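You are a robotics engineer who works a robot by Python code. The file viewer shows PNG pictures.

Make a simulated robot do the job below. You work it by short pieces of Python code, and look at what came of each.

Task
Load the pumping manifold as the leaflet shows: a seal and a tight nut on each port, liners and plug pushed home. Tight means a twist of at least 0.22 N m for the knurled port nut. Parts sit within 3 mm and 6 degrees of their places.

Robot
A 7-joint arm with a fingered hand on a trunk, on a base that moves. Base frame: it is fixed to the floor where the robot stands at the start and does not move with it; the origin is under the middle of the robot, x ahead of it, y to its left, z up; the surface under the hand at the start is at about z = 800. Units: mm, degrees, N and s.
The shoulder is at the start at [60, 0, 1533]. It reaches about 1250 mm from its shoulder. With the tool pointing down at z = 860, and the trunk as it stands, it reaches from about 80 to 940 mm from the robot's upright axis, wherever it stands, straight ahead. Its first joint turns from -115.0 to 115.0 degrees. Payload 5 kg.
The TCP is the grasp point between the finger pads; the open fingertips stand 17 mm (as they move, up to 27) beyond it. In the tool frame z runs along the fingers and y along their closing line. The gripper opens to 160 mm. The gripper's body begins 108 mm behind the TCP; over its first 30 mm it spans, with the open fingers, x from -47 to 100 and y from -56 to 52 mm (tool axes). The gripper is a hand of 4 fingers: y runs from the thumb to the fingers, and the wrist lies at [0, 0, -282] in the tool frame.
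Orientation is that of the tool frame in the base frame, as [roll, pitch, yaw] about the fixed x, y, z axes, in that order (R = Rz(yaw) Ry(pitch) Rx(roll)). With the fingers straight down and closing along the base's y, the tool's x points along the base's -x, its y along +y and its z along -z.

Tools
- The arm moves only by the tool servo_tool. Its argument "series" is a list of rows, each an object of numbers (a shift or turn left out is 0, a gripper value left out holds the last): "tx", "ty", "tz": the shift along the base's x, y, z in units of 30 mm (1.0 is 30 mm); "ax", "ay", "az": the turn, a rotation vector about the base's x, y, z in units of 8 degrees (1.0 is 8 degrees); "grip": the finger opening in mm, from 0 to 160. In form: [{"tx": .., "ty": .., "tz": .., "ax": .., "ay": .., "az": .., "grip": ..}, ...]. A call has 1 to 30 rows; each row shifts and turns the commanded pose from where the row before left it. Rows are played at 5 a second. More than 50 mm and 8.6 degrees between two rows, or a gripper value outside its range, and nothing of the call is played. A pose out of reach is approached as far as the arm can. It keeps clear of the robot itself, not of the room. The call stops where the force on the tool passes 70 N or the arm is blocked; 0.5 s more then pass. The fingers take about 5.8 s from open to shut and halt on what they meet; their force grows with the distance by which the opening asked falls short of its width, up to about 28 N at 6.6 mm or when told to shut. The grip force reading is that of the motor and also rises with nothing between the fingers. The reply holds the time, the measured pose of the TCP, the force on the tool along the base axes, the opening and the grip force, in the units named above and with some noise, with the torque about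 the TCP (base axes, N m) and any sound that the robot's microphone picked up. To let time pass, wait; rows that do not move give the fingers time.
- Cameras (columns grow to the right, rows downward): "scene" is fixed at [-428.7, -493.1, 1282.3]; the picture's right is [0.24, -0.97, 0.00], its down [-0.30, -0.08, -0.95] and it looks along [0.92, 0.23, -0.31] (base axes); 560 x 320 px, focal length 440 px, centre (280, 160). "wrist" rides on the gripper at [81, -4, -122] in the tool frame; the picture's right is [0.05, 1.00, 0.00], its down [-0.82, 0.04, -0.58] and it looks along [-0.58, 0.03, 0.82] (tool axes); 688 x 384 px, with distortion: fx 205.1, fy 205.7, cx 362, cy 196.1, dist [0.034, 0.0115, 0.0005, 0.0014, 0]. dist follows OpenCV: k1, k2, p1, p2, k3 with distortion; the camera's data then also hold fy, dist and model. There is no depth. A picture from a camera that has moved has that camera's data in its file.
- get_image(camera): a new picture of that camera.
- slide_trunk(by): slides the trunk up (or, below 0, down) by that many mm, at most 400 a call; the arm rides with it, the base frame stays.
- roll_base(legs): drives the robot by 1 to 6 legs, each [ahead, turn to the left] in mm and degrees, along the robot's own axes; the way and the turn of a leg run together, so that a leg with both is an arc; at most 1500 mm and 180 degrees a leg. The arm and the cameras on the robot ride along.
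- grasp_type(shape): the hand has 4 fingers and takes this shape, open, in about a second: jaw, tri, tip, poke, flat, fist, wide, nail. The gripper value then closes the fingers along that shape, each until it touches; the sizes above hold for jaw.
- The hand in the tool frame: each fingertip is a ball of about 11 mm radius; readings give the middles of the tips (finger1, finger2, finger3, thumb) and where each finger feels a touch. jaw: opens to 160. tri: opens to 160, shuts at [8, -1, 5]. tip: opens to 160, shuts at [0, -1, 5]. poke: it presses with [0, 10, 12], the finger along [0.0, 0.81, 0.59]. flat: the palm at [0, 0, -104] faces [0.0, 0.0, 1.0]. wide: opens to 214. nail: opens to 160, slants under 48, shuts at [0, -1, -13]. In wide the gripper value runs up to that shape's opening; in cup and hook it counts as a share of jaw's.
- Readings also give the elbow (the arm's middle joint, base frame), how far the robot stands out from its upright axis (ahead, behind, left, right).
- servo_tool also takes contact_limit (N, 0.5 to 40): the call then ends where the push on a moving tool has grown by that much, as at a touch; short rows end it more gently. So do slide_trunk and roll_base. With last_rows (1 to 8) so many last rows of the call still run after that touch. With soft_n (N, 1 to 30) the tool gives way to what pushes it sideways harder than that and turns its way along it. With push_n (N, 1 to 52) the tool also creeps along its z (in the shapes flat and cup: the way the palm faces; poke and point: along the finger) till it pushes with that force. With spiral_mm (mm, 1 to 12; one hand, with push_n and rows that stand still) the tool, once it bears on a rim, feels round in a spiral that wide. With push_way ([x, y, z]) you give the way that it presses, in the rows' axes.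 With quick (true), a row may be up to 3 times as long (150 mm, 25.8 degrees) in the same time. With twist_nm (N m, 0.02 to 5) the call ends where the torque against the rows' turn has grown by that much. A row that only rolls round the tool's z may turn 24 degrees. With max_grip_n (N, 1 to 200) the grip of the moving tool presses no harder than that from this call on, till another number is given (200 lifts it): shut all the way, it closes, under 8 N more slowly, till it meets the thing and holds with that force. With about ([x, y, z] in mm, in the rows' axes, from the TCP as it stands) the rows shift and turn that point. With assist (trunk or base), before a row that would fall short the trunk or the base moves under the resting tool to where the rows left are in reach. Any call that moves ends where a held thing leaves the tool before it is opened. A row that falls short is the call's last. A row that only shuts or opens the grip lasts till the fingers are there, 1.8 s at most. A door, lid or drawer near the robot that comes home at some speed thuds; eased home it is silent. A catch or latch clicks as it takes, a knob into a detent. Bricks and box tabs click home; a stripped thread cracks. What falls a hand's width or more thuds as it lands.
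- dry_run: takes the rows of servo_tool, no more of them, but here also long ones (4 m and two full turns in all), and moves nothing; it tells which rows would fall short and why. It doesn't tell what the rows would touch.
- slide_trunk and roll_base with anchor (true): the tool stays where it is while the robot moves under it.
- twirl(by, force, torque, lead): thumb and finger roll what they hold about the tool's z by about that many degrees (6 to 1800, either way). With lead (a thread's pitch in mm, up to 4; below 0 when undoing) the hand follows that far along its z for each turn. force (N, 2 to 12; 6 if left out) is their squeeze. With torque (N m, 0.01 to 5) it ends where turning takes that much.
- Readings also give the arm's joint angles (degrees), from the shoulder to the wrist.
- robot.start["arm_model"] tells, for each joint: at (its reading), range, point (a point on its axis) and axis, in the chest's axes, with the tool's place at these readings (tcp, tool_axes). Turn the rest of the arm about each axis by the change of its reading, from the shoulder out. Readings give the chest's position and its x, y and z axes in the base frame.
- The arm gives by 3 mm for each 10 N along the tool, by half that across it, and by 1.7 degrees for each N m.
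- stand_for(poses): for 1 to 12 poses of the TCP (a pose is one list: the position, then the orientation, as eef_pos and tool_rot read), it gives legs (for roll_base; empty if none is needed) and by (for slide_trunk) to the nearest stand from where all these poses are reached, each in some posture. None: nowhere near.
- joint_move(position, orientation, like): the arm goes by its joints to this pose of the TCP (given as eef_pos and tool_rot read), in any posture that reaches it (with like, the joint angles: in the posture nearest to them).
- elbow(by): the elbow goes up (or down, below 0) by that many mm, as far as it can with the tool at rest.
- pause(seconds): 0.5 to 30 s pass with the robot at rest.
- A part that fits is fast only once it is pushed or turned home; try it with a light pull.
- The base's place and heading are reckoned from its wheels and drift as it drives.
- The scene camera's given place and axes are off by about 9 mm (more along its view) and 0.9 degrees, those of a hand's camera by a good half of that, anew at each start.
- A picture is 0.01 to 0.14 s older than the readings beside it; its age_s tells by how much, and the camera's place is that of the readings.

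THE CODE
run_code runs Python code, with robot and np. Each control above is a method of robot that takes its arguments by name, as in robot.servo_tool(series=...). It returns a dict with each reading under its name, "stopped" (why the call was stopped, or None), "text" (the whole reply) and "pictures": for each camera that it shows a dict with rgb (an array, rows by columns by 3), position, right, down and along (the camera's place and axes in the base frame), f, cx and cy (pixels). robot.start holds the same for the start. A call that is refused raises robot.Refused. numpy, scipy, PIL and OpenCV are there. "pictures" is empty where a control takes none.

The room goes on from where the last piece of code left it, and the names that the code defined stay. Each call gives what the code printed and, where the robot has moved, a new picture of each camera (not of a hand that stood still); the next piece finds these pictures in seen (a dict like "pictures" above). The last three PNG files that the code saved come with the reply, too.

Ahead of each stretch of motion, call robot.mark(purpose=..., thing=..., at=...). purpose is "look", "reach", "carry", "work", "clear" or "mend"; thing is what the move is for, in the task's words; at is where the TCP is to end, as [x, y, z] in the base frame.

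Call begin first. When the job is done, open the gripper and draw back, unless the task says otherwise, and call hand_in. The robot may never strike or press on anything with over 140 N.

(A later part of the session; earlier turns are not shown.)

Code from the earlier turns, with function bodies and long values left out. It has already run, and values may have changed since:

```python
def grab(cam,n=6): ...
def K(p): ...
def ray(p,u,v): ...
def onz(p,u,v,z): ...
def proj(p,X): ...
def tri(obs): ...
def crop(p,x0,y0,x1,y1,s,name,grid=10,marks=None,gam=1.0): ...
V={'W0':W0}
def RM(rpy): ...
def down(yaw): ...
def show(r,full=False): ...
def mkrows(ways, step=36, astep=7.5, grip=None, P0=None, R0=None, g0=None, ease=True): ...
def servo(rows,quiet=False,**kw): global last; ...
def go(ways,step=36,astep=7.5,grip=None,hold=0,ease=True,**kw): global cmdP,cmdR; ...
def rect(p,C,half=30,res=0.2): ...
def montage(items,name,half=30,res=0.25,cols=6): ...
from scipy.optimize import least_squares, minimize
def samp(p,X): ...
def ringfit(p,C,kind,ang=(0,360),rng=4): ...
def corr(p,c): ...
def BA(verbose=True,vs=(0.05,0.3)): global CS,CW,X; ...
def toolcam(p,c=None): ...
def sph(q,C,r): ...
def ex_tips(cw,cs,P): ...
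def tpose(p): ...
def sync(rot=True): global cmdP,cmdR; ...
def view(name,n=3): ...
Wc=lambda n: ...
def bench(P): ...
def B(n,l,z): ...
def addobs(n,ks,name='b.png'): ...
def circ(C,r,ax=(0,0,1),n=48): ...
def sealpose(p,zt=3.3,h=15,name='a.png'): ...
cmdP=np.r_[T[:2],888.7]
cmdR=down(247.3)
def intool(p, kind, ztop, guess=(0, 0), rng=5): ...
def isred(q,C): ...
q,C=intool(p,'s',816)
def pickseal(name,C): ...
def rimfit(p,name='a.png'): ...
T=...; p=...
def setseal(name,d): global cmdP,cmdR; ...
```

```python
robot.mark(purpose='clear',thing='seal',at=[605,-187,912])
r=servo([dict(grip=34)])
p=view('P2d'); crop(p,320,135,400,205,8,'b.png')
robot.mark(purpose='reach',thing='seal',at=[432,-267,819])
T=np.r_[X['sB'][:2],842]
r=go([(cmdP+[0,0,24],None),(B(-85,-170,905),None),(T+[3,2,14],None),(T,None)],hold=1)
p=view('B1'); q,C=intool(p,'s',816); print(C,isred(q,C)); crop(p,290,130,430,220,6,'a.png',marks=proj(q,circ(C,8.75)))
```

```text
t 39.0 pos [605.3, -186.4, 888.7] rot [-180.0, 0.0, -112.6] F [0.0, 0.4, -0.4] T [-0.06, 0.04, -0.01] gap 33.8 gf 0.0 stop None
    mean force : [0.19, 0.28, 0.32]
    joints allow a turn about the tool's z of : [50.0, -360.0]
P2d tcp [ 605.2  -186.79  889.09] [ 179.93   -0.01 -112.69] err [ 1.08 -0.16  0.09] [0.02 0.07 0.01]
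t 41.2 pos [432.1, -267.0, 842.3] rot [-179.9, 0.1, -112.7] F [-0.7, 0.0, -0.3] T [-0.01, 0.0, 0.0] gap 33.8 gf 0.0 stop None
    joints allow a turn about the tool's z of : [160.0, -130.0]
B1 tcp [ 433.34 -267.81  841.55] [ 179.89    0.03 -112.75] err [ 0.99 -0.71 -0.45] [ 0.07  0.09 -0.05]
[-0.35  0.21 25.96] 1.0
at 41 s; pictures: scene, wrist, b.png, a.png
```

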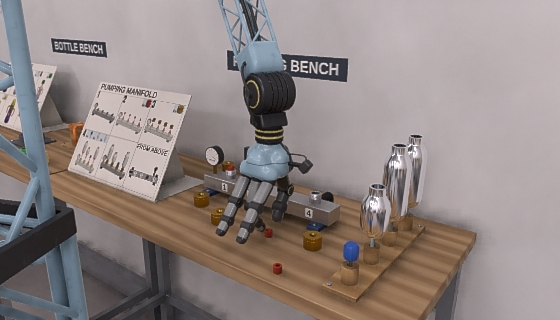

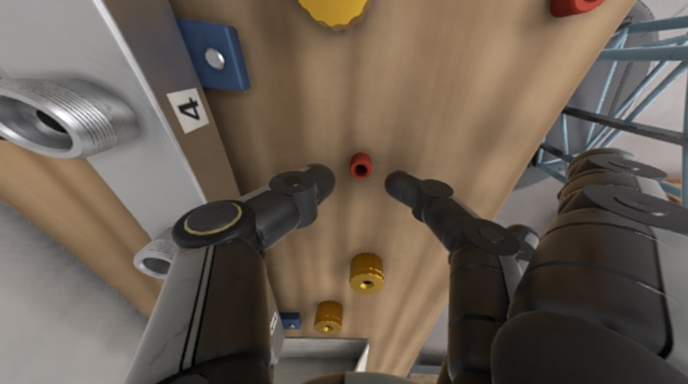

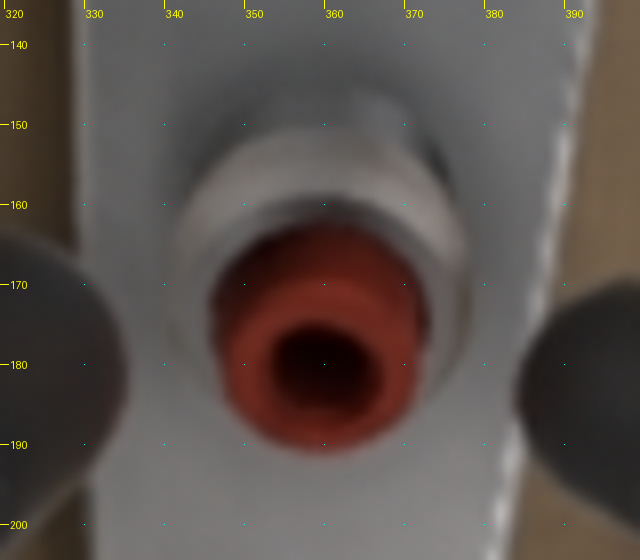

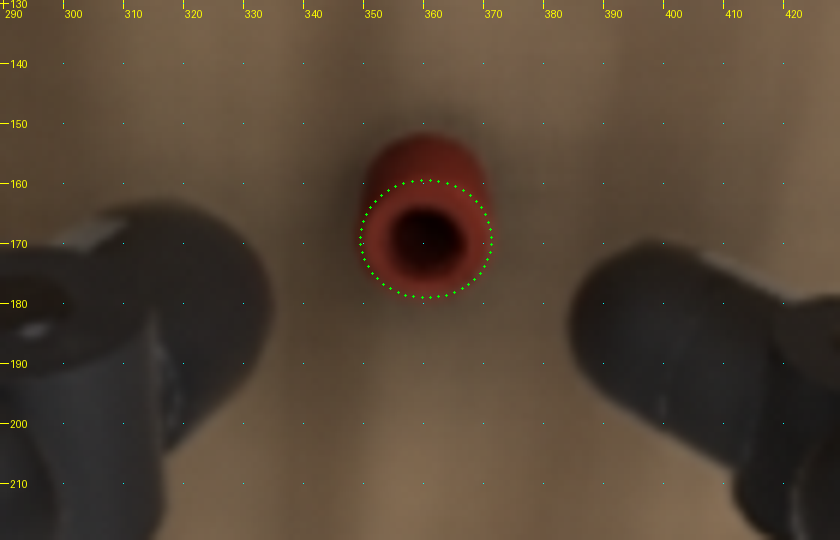

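```python
if pickseal('B2',C):
    robot.mark(purpose='carry',thing='seal',at=[570,-271,889])
    T=X['p3']-cmdR.apply([0.9,-0.85,0])+[-0.6,0,0]; T[2]=896
    r=go([(cmdP+[2,0,40],None),(B(-85,-212,900),None),(T+[-10,0,18],None),(T,None)],step=32,hold=1)
    p=view('P3b'); top,bot=sealpose(p,h=14,name='b.png'); Cr=rimfit(p)
```

```text
t 42.2 pos [432.4, -265.7, 819.0] rot [180.0, 0.0, -112.6] F [-0.2, -0.1, -0.3] T [0.01, 0.0, 0.0] gap 33.8 gf 0.2 stop None
    joints allow a turn about the tool's z of : [160.0, -120.0]
B2 tcp [ 433.71 -266.62  819.81] [ 179.91    0.   -112.64] err [ 1.84 -0.97  0.21] [0.04 0.08 0.06]
[2.29 0.31 3.5 ] 1.0
t 43.9 pos [432.1, -265.6, 819.2] rot [180.0, 0.0, -112.6] F [0.3, -0.2, -0.1] T [-0.03, 0.01, -0.03] gap 13.5 gf 5.3 stop None
    mean force : [0.17, 0.1, -0.02]
    touch : [None, [1.5, 8.7, 6.7], None, [-0.6, -8.8, 4.4]]
    joints allow a turn about the tool's z of : [160.0, -120.0]
t 46.4 pos [570.6, -269.1, 895.1] rot [180.0, 0.0, -112.7] F [-0.1, 0.1, 0.5] T [0.02, 0.02, -0.02] gap 13.5 gf 5.2 stop None
    touch : [None, [2.5, 8.3, 5.8], None, [0.8, -9.2, 4.9]]
    joints allow a turn about the tool's z of : [60.0, -360.0]
P3b tcp [ 571.8  -270.2   894.91] [-179.98    0.08 -112.73] err [ 2.36 -0.36 -1.09] [ 0.07 -0.05 -0.03]
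seal top [2.47 0.22 3.3 ] bottom [ 2.7   0.02 17.3 ]
rim [ 1.65 -0.46 21.7 ] -0.5668659627303516
at 46 s; pictures: scene, wrist, b.png, a.png
```

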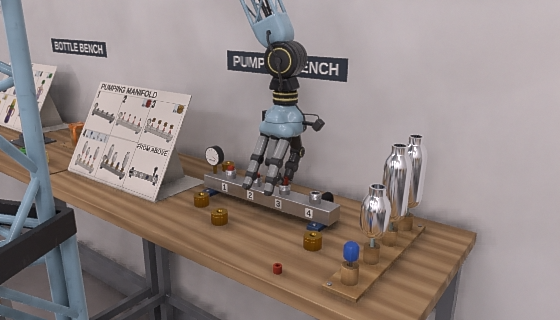

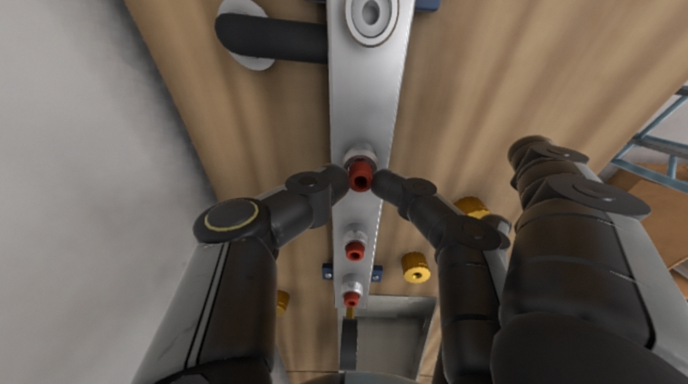

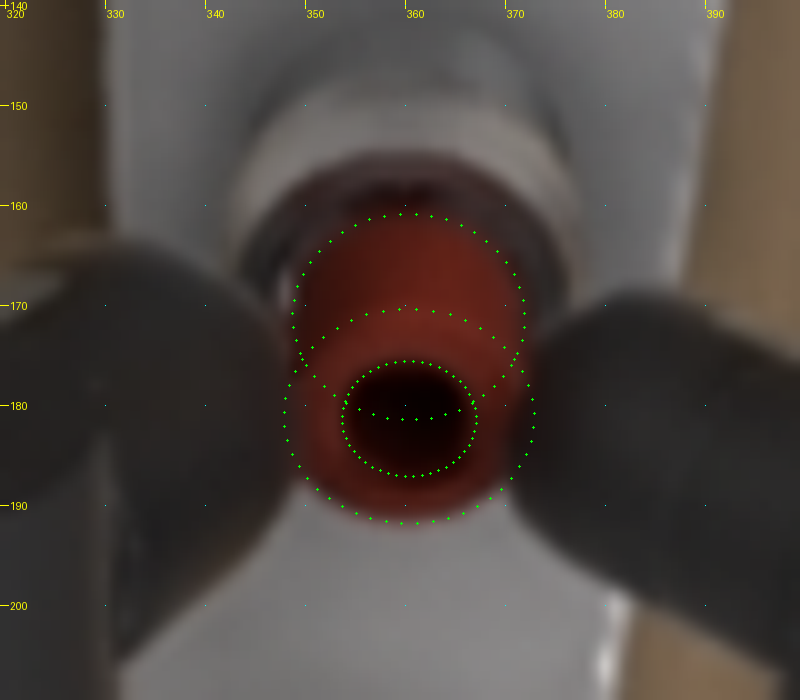

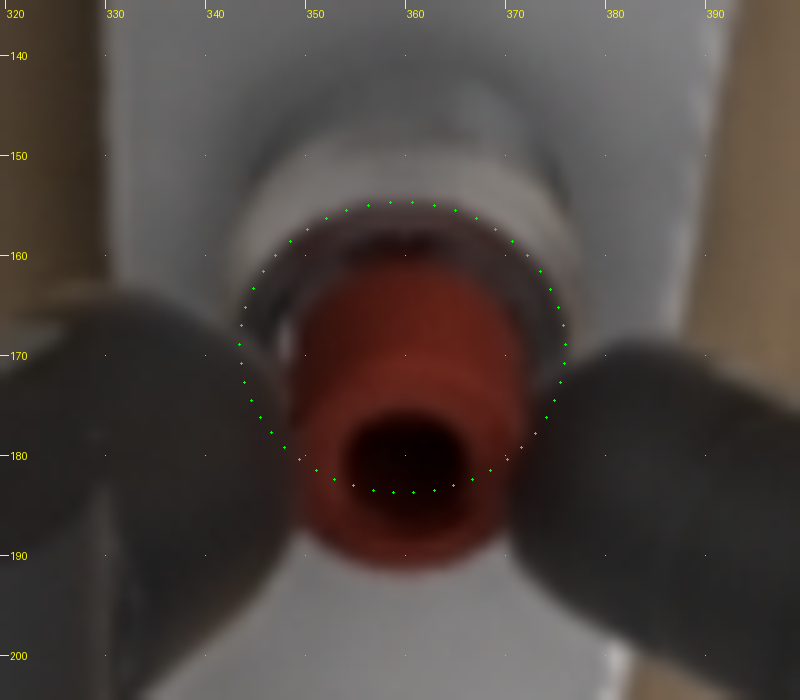

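```python
setseal('P3c',(-0.7,-0.4))
```

```text
t 47.9 pos [570.4, -269.0, 888.6] rot [179.9, 0.2, -112.6] F [0.4, -0.3, 1.0] T [0.03, 0.02, 0.0] gap 13.9 gf 4.8 stop stopped in row 5: the force on the tool changed by as much as was asked; the commanded pose now lies on the row's line, as far along as the tool got
    touch : [None, [1.3, 9.1, 7.2], None, [-0.1, -9.5, 4.4]]
    joints allow a turn about the tool's z of : [60.0, -360.0]
    stopped in row 5 : the force on the tool changed by as much as was asked; the commanded pose now lies on the row's line, as far along as the tool got
P3c tcp [ 571.55 -269.86  889.94] [ 179.91    0.1  -112.68] err [ 1.47 -0.51  1.34] [0.12 0.04 0.02]
at 48 s; pictures: scene, wrist, a.png
```

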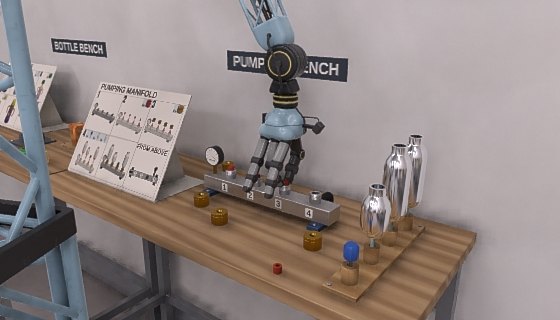

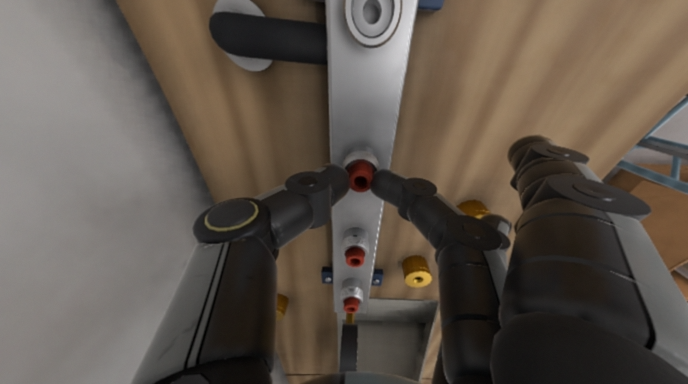

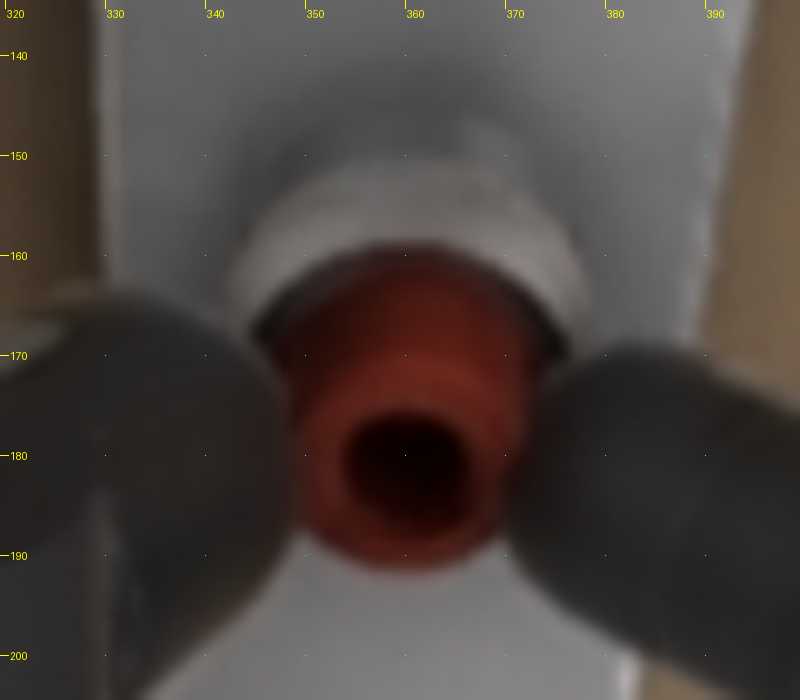

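```python
robot.mark(purpose='clear',thing='seal',at=[570,-270,912])
r=servo([dict(grip=34)]); cmdP[2]=889.2
p=view('P3d'); crop(p,320,135,400,205,8,'b.png'); q,C=intool(p,'s',883); print(C,isred(q,C))
if isred(q,C)>0.9:
    robot.mark(purpose='reach',thing='seal',at=[295,-321,819])
    T=np.r_[X['sA'][:2],842]+[-.5,.7,0]
    r=go([(cmdP+[0,0,24],None),(B(-100,-250,905),None),(T+[6,1,14],None),(T,None)],hold=1)
    p=view('A1'); q,C=intool(p,'s',816); print(C,isred(q,C)); crop(p,290,130,430,220,6,'a.png',marks=proj(q,circ(C,8.75))); print(r['joint angles'])
```

```text
t 49.6 pos [570.5, -269.1, 888.3] rot [-180.0, 0.2, -112.6] F [0.5, 0.6, -0.4] T [-0.05, -0.03, 0.0] gap 33.2 gf 0.0 stop None
    mean force : [-0.2, 0.34, 0.25]
    joints allow a turn about the tool's z of : [60.0, -360.0]
P3d tcp [ 571.59 -269.89  889.64] [ 179.94    0.09 -112.68] err [ 1.51 -0.54  0.44] [0.11 0.02 0.02]
[2.08 0.26 6.08] 1.0
t 52.2 pos [295.7, -320.9, 841.9] rot [-180.0, 0.2, -112.6] F [0.3, 0.1, 0.2] T [0.01, -0.03, 0.0] gap 33.1 gf 0.0 stop None
    joints allow a turn about the tool's z of : [180.0, -90.0]
A1 tcp [ 296.35 -320.62  841.71] [ 179.93    0.07 -112.67] err [ 1.39  0.12 -0.29] [0.09 0.04 0.03]
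[ 2.03  0.76 25.9 ] 1.0
[14.3, 92.3, -32.4, 117.7, 128.5, 43.4, 52.3]
at 52 s; pictures: scene, wrist, b.png, a.png
```

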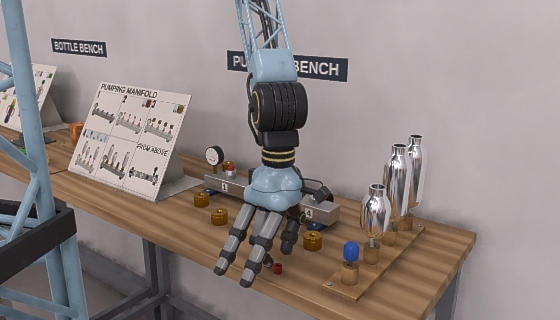

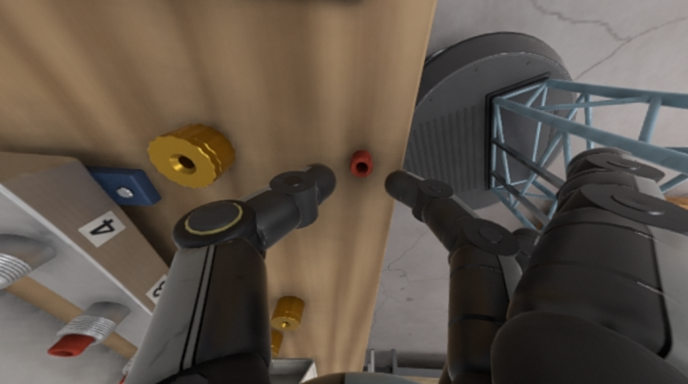

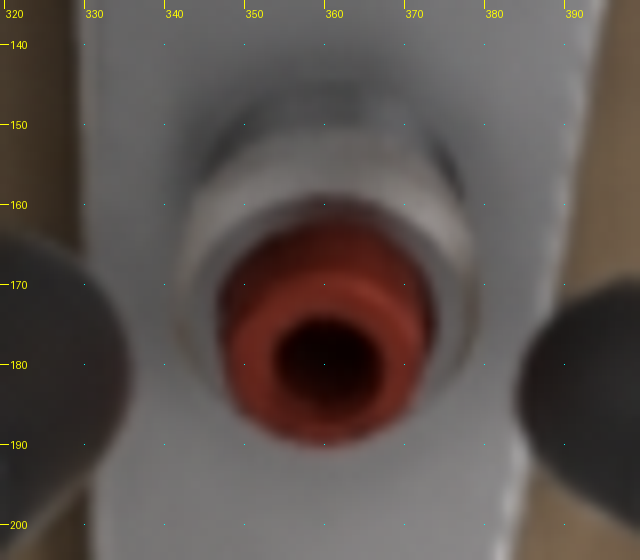

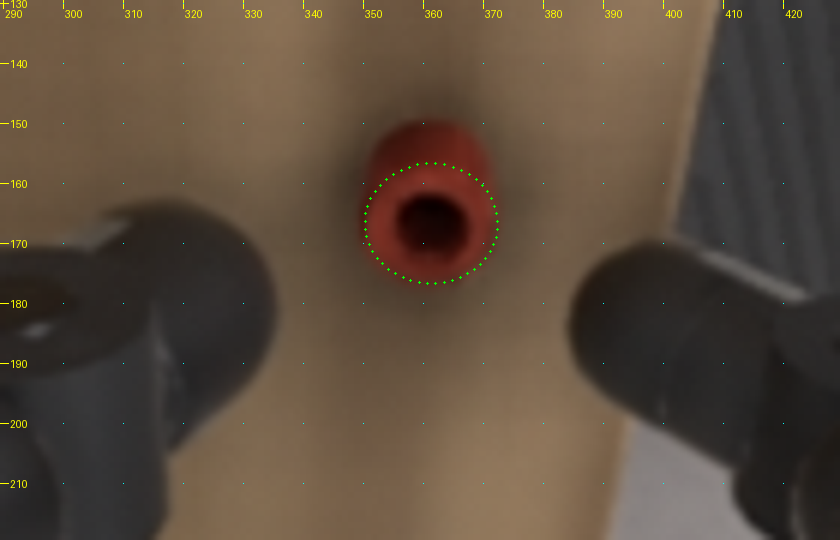

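```python
if pickseal('A2',C):
    robot.mark(purpose='carry',thing='seal',at=[535,-354,889])
    T=X['p4']-cmdR.apply([0.9,-0.85,0])+[-0.8,0,0]; T[2]=896
    r=go([(cmdP+[4,0,40],None),(B(-110,-295,900),None),(T+[-12,1,18],None),(T,None)],step=32,hold=1)
    p=view('P4b'); top,bot=sealpose(p,h=14,name='b.png'); Cr=rimfit(p)
```

```text
t 53.2 pos [295.4, -320.8, 821.0] rot [-180.0, 0.2, -112.6] F [1.0, 0.3, -1.0] T [0.01, 0.04, -0.02] gap 33.1 gf 0.1 stop None
    joints allow a turn about the tool's z of : [180.0, -80.0]
A2 tcp [ 295.49 -322.75  819.64] [ 179.89    0.09 -112.67] err [ 2.44 -1.48  0.04] [0.13 0.07 0.03]
[ 0.65 -0.47  3.96] 1.0
t 55.1 pos [295.2, -320.7, 821.1] rot [-180.0, 0.2, -112.6] F [0.7, 0.3, 0.2] T [0.01, 0.0, -0.01] gap 11.4 gf 5.1 stop None
    mean force : [0.14, 0.05, 0.04]
    touch : [None, [-0.2, 8.0, 6.5], None, [0.7, -8.4, 4.6]]
    joints allow a turn about the tool's z of : [180.0, -80.0]
t 58.0 pos [534.5, -353.3, 896.0] rot [179.9, 0.1, -112.7] F [-1.3, 0.3, 1.2] T [0.0, 0.02, 0.04] gap 11.3 gf 4.5 stop None
    touch : [None, [-0.6, 8.5, 6.9], None, [0.1, -8.8, 5.3]]
    joints allow a turn about the tool's z of : [70.0, -360.0]
P4b tcp [ 536.02 -352.43  894.99] [ 179.85   -0.02 -112.67] err [ 1.51  0.36 -1.01] [0.04 0.15 0.03]
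seal top [0.91 0.12 3.3 ] bottom [ 1.47 -0.1  17.3 ]
rim [ 0.69 -0.7  21.95] -0.6182754187716875
at 58 s; pictures: scene, wrist, b.png, a.png
```

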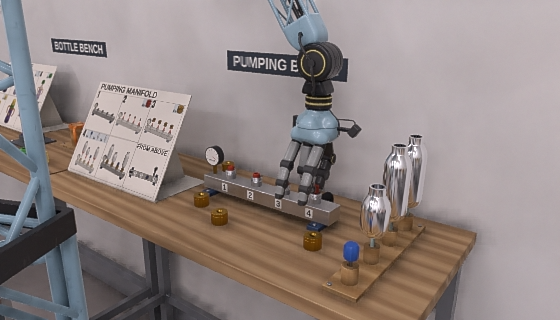

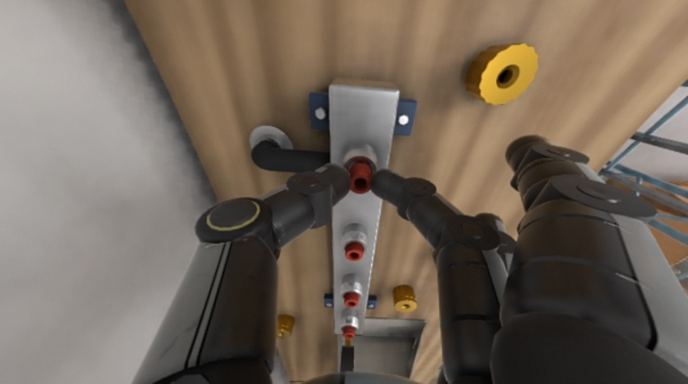

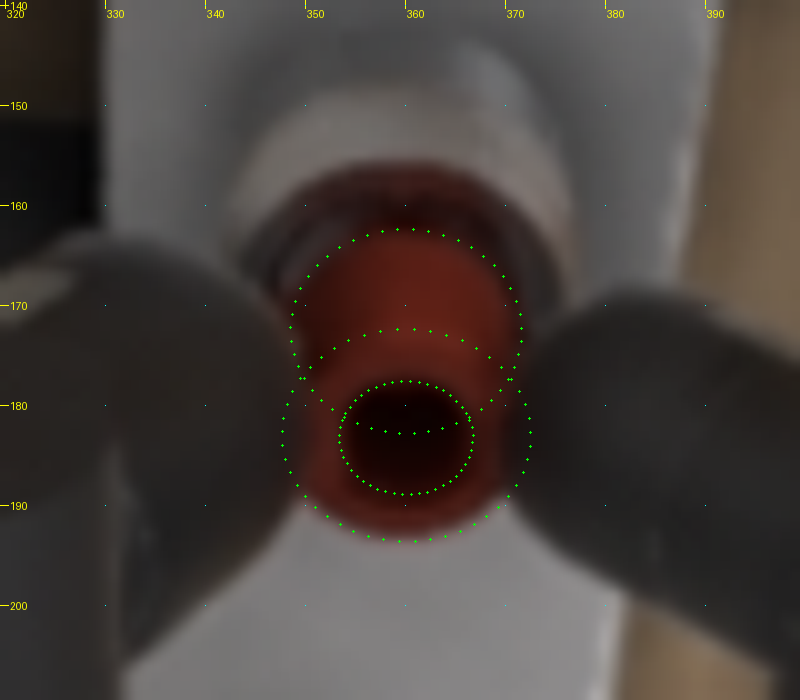

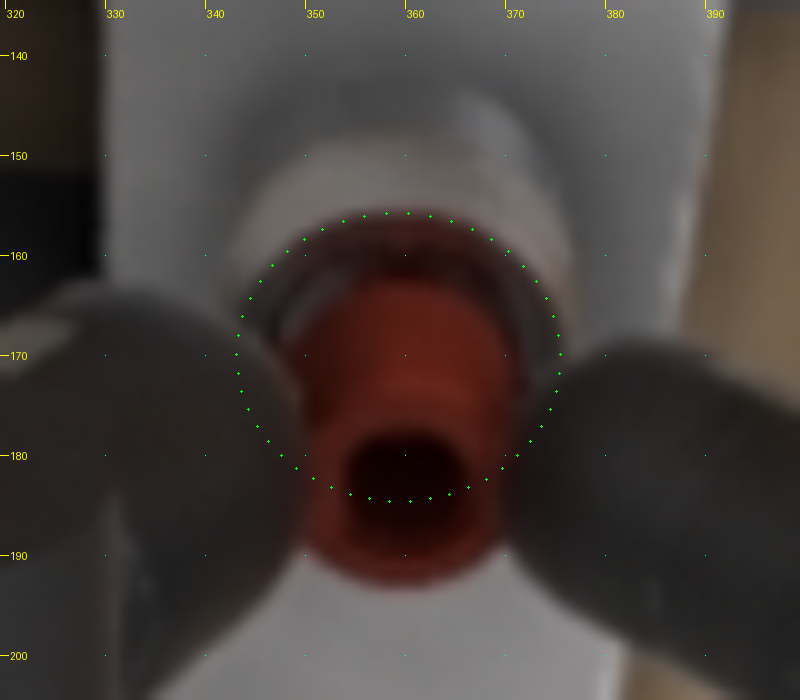

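```python
setseal('P4c',(-0.4,-0.6))
```

```text
t 59.5 pos [535.1, -353.5, 890.7] rot [-180.0, 0.0, -112.6] F [-1.3, -0.1, 1.1] T [-0.03, -0.02, 0.01] gap 11.1 gf 5.2 stop stopped in row 5: the force on the tool changed by as much as was asked; the commanded pose now lies on the row's line, as far along as the tool got
    touch : [None, [-0.4, 8.6, 5.8], None, [0.8, -7.9, 5.2]]
    joints allow a turn about the tool's z of : [70.0, -360.0]
    stopped in row 5 : the force on the tool changed by as much as was asked; the commanded pose now lies on the row's line, as far along as the tool got
P4c tcp [ 535.52 -353.99  891.06] [ 179.93    0.04 -112.67] err [ 0.31 -1.34  0.36] [0.06 0.05 0.03]
at 60 s; pictures: scene, wrist, a.png
```

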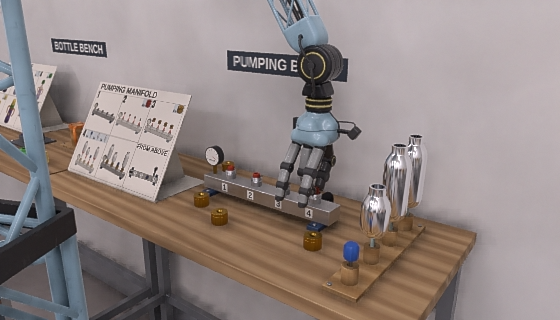

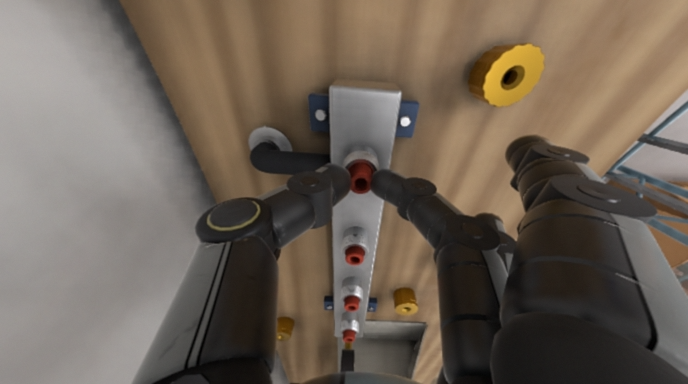

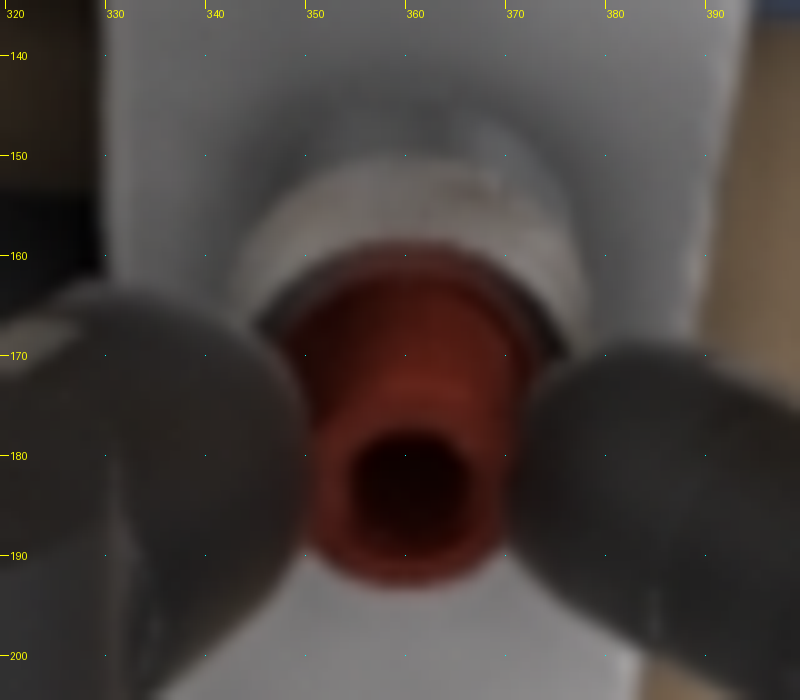

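```python
robot.mark(purpose='clear',thing='seal',at=[535,-354,912])
r=servo([dict(grip=34)]); cmdP[2]=890.2
p=view('P4d'); crop(p,320,135,400,205,8,'b.png'); q,C=intool(p,'s',883); print(C,isred(q,C))
if isred(q,C)>0.9:
    robot.mark(purpose='reach',thing='port nut',at=[410,-370,825])
    T=np.r_[X['nA'][:2],856]+[-.8,.5,0]
    r=go([(cmdP+[0,0,24],None),(B(-70,-295,905),down(218)),(T+[2,4,12],down(205)),(T,None)],hold=1,grip=58)
    p=view('NA1'); q,C=intool(p,'n',829); print(C); crop(p,290,120,430,220,6,'a.png',marks=proj(q,circ(C,20))); print(r['joint angles'],r['fingertips'])
    s=grab('scene',4); crop(s,200,150,340,215,9,'c.png')
```

```text
t 61.2 pos [536.0, -353.0, 891.0] rot [-180.0, 0.0, -112.6] F [-0.6, 0.1, 0.9] T [0.0, 0.0, -0.02] gap 34.2 gf 0.1 stop None
    mean force : [-0.38, -0.04, 0.22]
    joints allow a turn about the tool's z of : [70.0, -360.0]
P4d tcp [ 537.7  -354.1   891.38] [ 179.9     0.05 -112.61] err [ 2.48 -1.46  1.18] [0.09 0.07 0.09]
[1.71 1.18 7.7 ] 1.0
t 63.6 pos [409.8, -368.1, 856.0] rot [179.9, -0.1, -155.1] F [0.4, -0.5, 0.2] T [-0.01, -0.02, 0.0] gap 57.8 gf 0.1 stop None
    joints allow a turn about the tool's z of : [130.0, -200.0]
NA1 tcp [ 410.91 -369.54  856.99] [ 179.91   -0.01 -154.97] err [1.8  0.06 0.99] [0.08 0.05 0.03]
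[ 1.84 -0.46 27.25]
[20.2, 84.5, -26.9, 105.8, 108.1, 28.4, 111.5] [[30.0, 123.1, -15.1], [0.2, 39.5, 6.2], [-29.5, 124.0, -14.1], [0.6, -41.0, 4.9]]
at 64 s; pictures: scene, wrist, b.png, a.png, c.png
```

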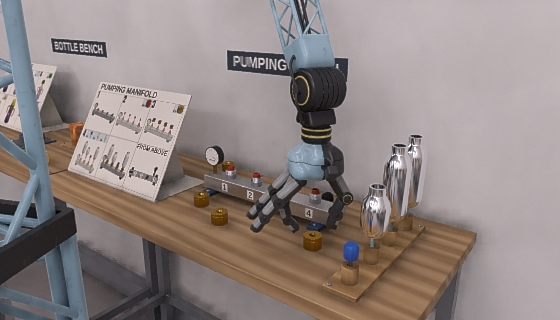

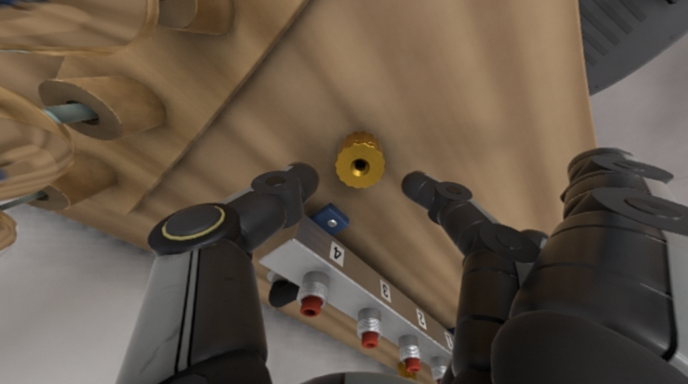

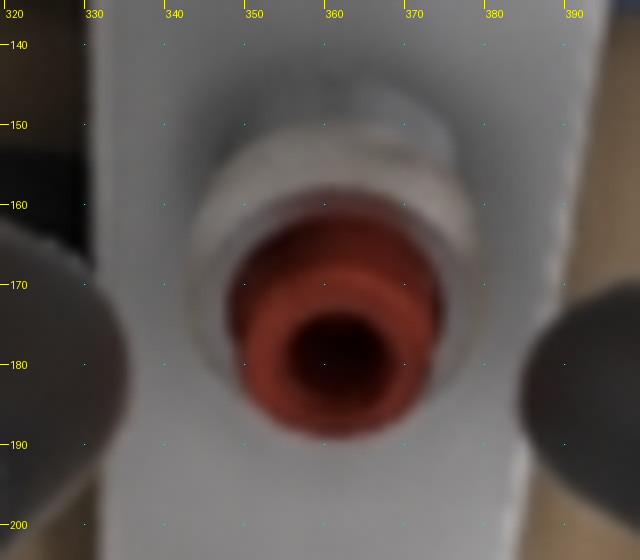

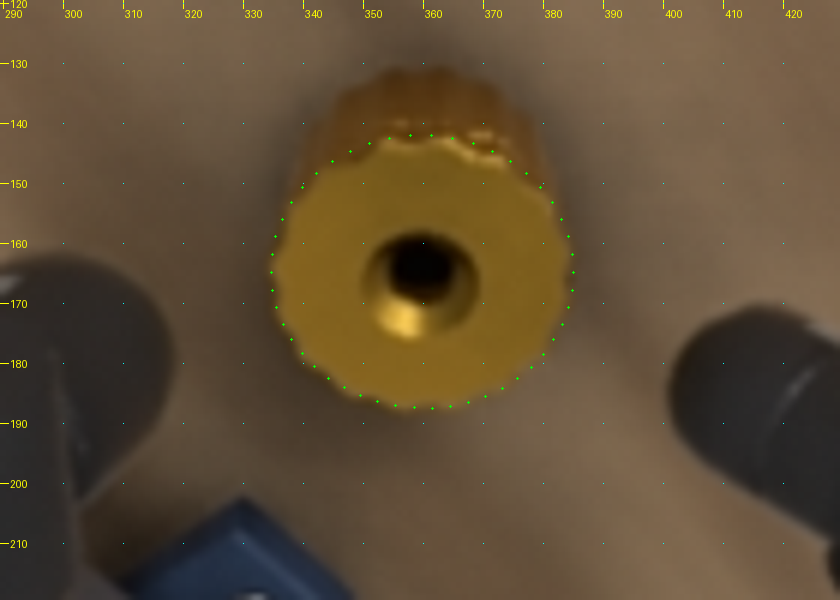

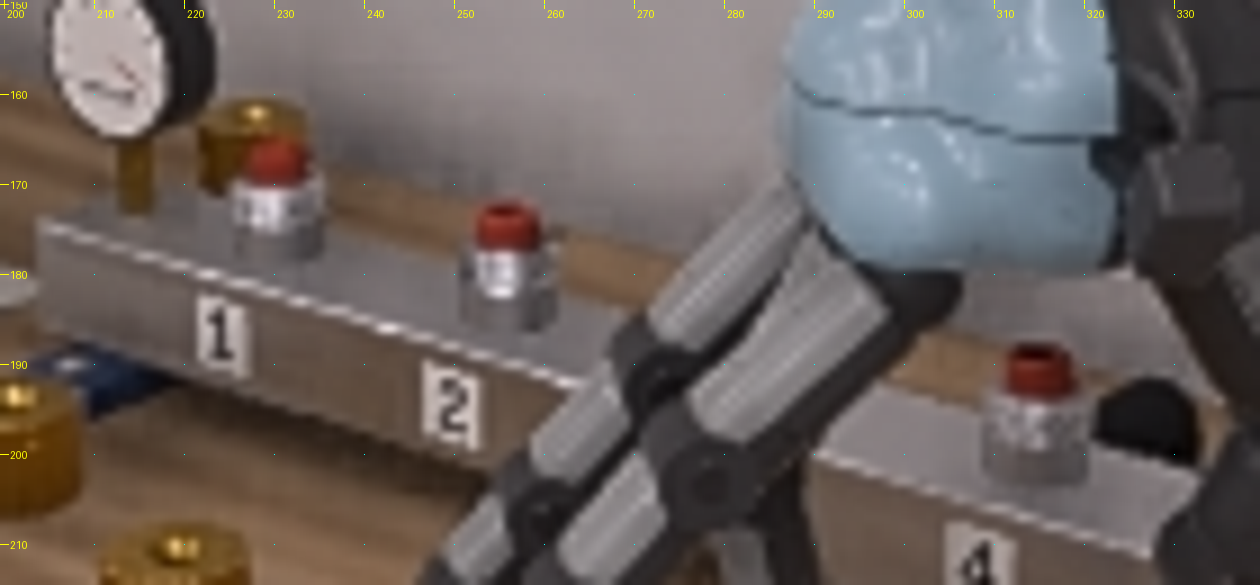

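```python
def isgold(q,C):
    c=samp(q,circ(C,15)); return ((c[:,0]>2.3*c[:,2]).mean())
def picknut(name,C,z=825):
    d=cmdR.apply([C[0]-0.6,C[1]+0.4,0]); T=cmdP+d; T[2]=z
    go([(T,None)],step=14)
    p=view(name); q,C=intool(p,'n',829); g=isgold(q,C); print(C,g)
    crop(p,290,120,430,220,6,'a.png',marks=proj(q,circ(C,20)))
    if g<0.9 or abs(C[0]-0.6)>2.2: return False
    r=servo([dict(grip=0),dict(grip=0)],max_grip_n=8); print(r['fingertips'])
    return 32<r['finger_gap']<43
def nutpose(p,zt=-4,h=27,name='b.png',extra=None):
    q=toolcam(p); top=ringfit(q,np.array([0,0.,zt]),'n')
    m=[proj(q,circ(top,20)),proj(q,circ(top,7.7)),proj(q,circ(top+[0,0,h],20))]
    if extra is not None: m.append(extra)
    crop(p,310,115,410,215,9,name,marks=np.concatenate(m)); print('nut top',top); return top
if picknut('NA2',C):
    p=view('NA3'); top=nutpose(p,name='b.png')
    robot.mark(purpose='carry',thing='port nut',at=[535,-354,893])
    T=X['p4']-cmdR.apply([top[0],top[1],0])+[-1.0,0,0]; T[2]=914
    r=go([(cmdP+[1,1,45],None),(B(-70,-300,918),None),(T+[-8,0,10],None),(T,None)],step=30,hold=1)
    p=view('N4a'); q=corr(p,CW); top=nutpose(p,name='c.png',extra=proj(q,circ(X['p4']-[0,0,20],12.5)))
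    print('nut-port',p['P']+p['R'].apply(top)-X['p4'],p['eef']+p['R'].apply(top)-X['p4'])
    s=grab('scene',4); crop(s,285,155,345,210,12,'a.png')
```

```text
t 64.9 pos [408.5, -370.9, 824.7] rot [-180.0, -0.1, -155.1] F [0.4, 0.0, 0.1] T [-0.02, 0.03, 0.04] gap 57.8 gf 0.0 stop None
    joints allow a turn about the tool's z of : [130.0, -170.0]
NA2 tcp [ 408.73 -370.29  825.24] [ 179.98   -0.05 -155.04] err [ 0.72 -0.11  0.24] [ 0.    0.05 -0.04]
[ 0.5  -0.6  -4.02] 1.0
t 66.8 pos [408.1, -371.2, 824.4] rot [-180.0, -0.1, -154.9] F [0.0, 0.1, 0.3] T [-0.01, -0.01, -0.01] gap 35.0 gf 8.0 stop None
    mean force : [0.0, -0.2, -0.05]
    touch : [None, [-1.1, 19.8, 5.6], None, [1.4, -18.8, 3.8]]
    joints allow a turn about the tool's z of : [130.0, -170.0]
[[29.9, 110.5, -4.0], [0.0, 28.2, 5.6], [-29.7, 110.6, -3.0], [-0.3, -29.2, 3.9]]
NA3 tcp [ 408.5  -370.68  825.05] [ 179.93   -0.04 -155.03] err [ 0.49 -0.51  0.05] [ 0.04  0.06 -0.03]
nut top [-0.78  0.81 -4.  ]
t 69.0 pos [534.7, -355.2, 912.4] rot [179.9, 0.0, -155.0] F [0.2, -0.5, -2.3] T [-0.02, 0.0, 0.01] gap 34.6 gf 8.5 stop None
    touch : [None, [-1.0, 20.5, 6.0], None, [0.7, -18.8, 3.9]]
    joints allow a turn about the tool's z of : [30.0, -360.0]
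N4a tcp [ 534.97 -355.82  913.35] [ 179.92   -0.18 -154.97] err [ 0.6  -0.81 -0.65] [-0.    0.2   0.03]
nut top [-0.67  1.01 -4.  ]
nut-port [-0.58 -0.67 43.56] [-0.86 -0.06 42.61]
at 69 s; pictures: scene, wrist, b.png, c.png, a.png
```

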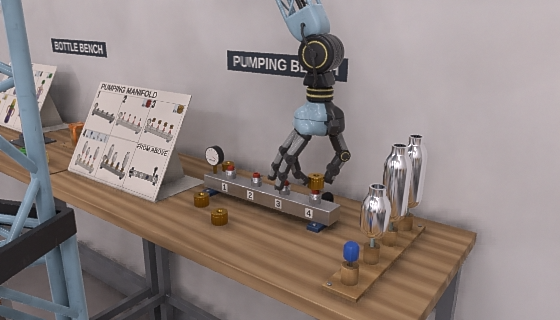

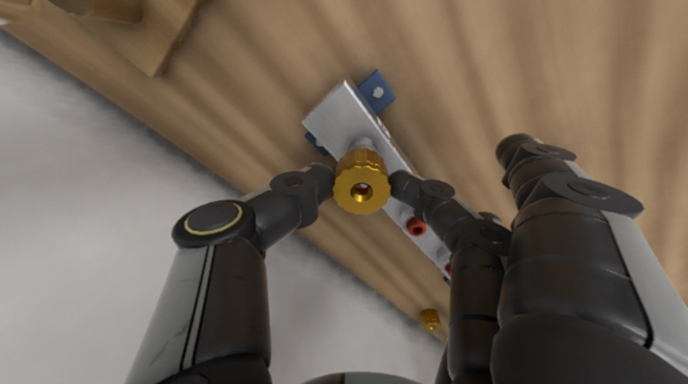

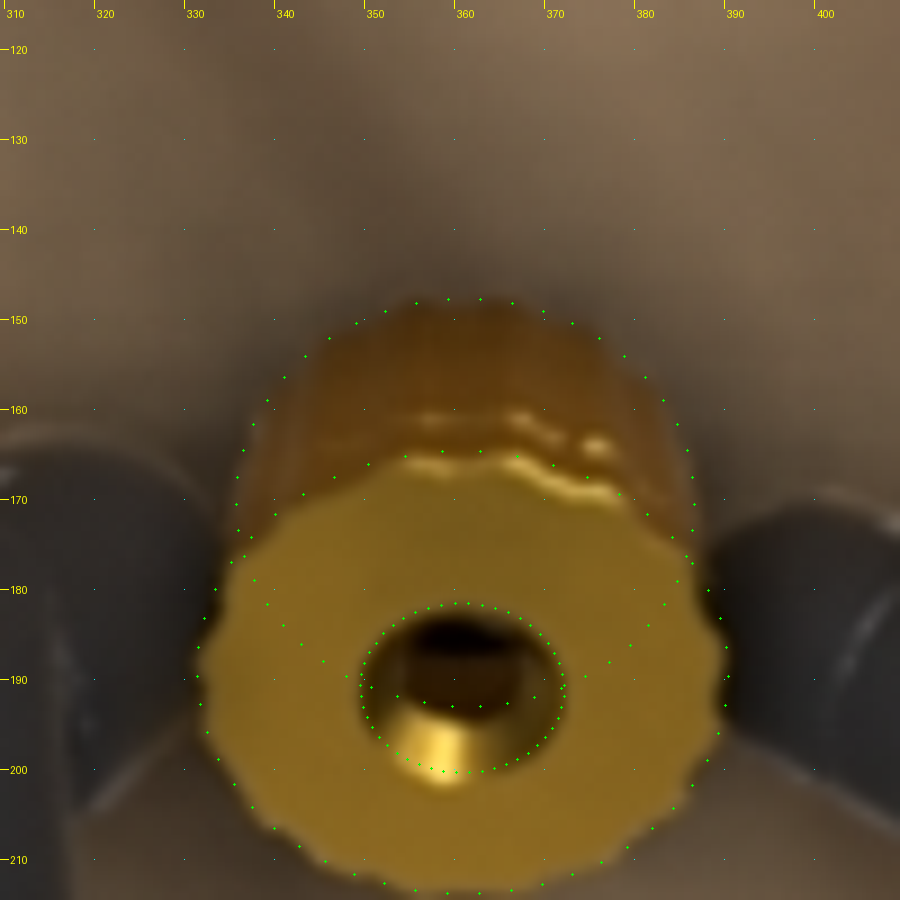

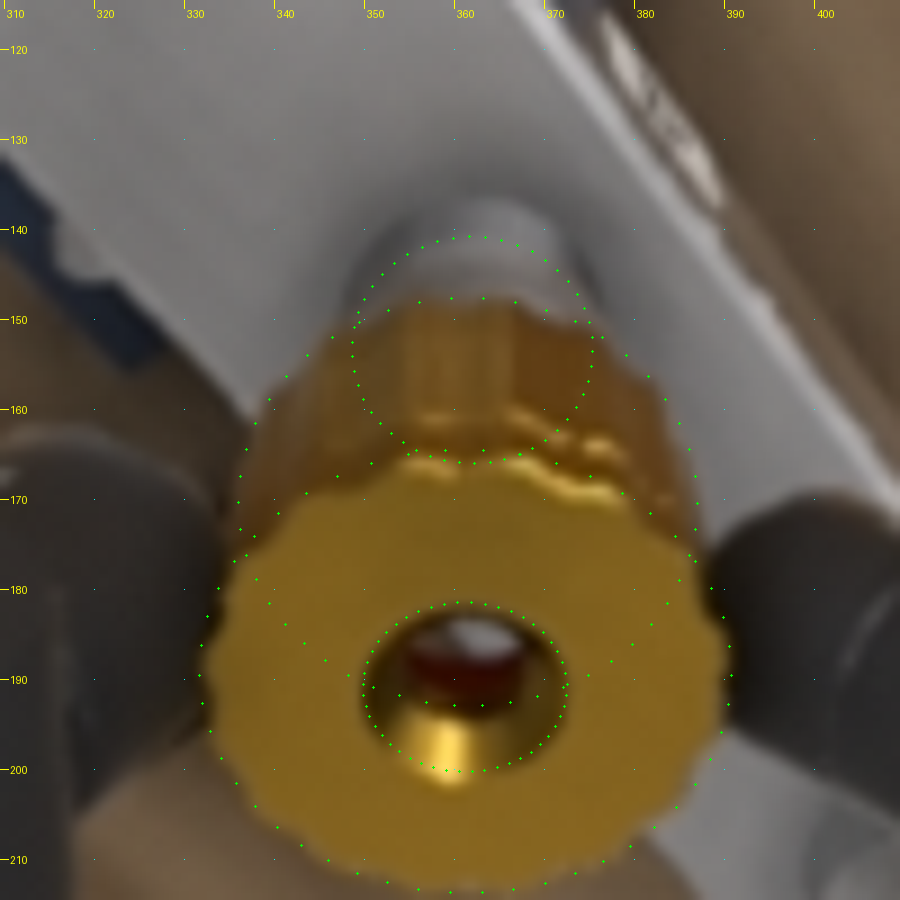

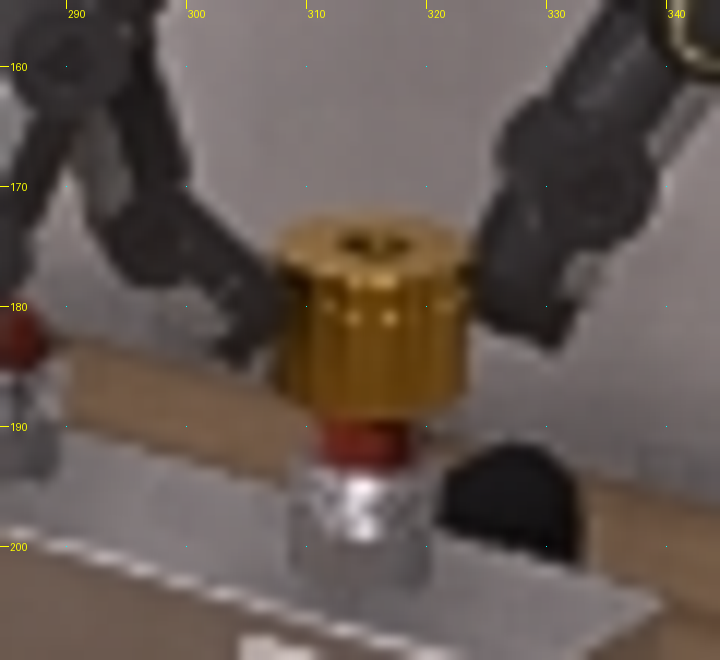

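```python
crop(V['P4d'],295,70,430,145,10,'a.png',grid=5); crop(V['N4a'],295,62,405,145,10,'b.png',grid=5); crop(V['NA1'],250,195,360,295,8,'c.png',grid=5)
```

```text
at 69 s; pictures: a.png, b.png, c.png
```

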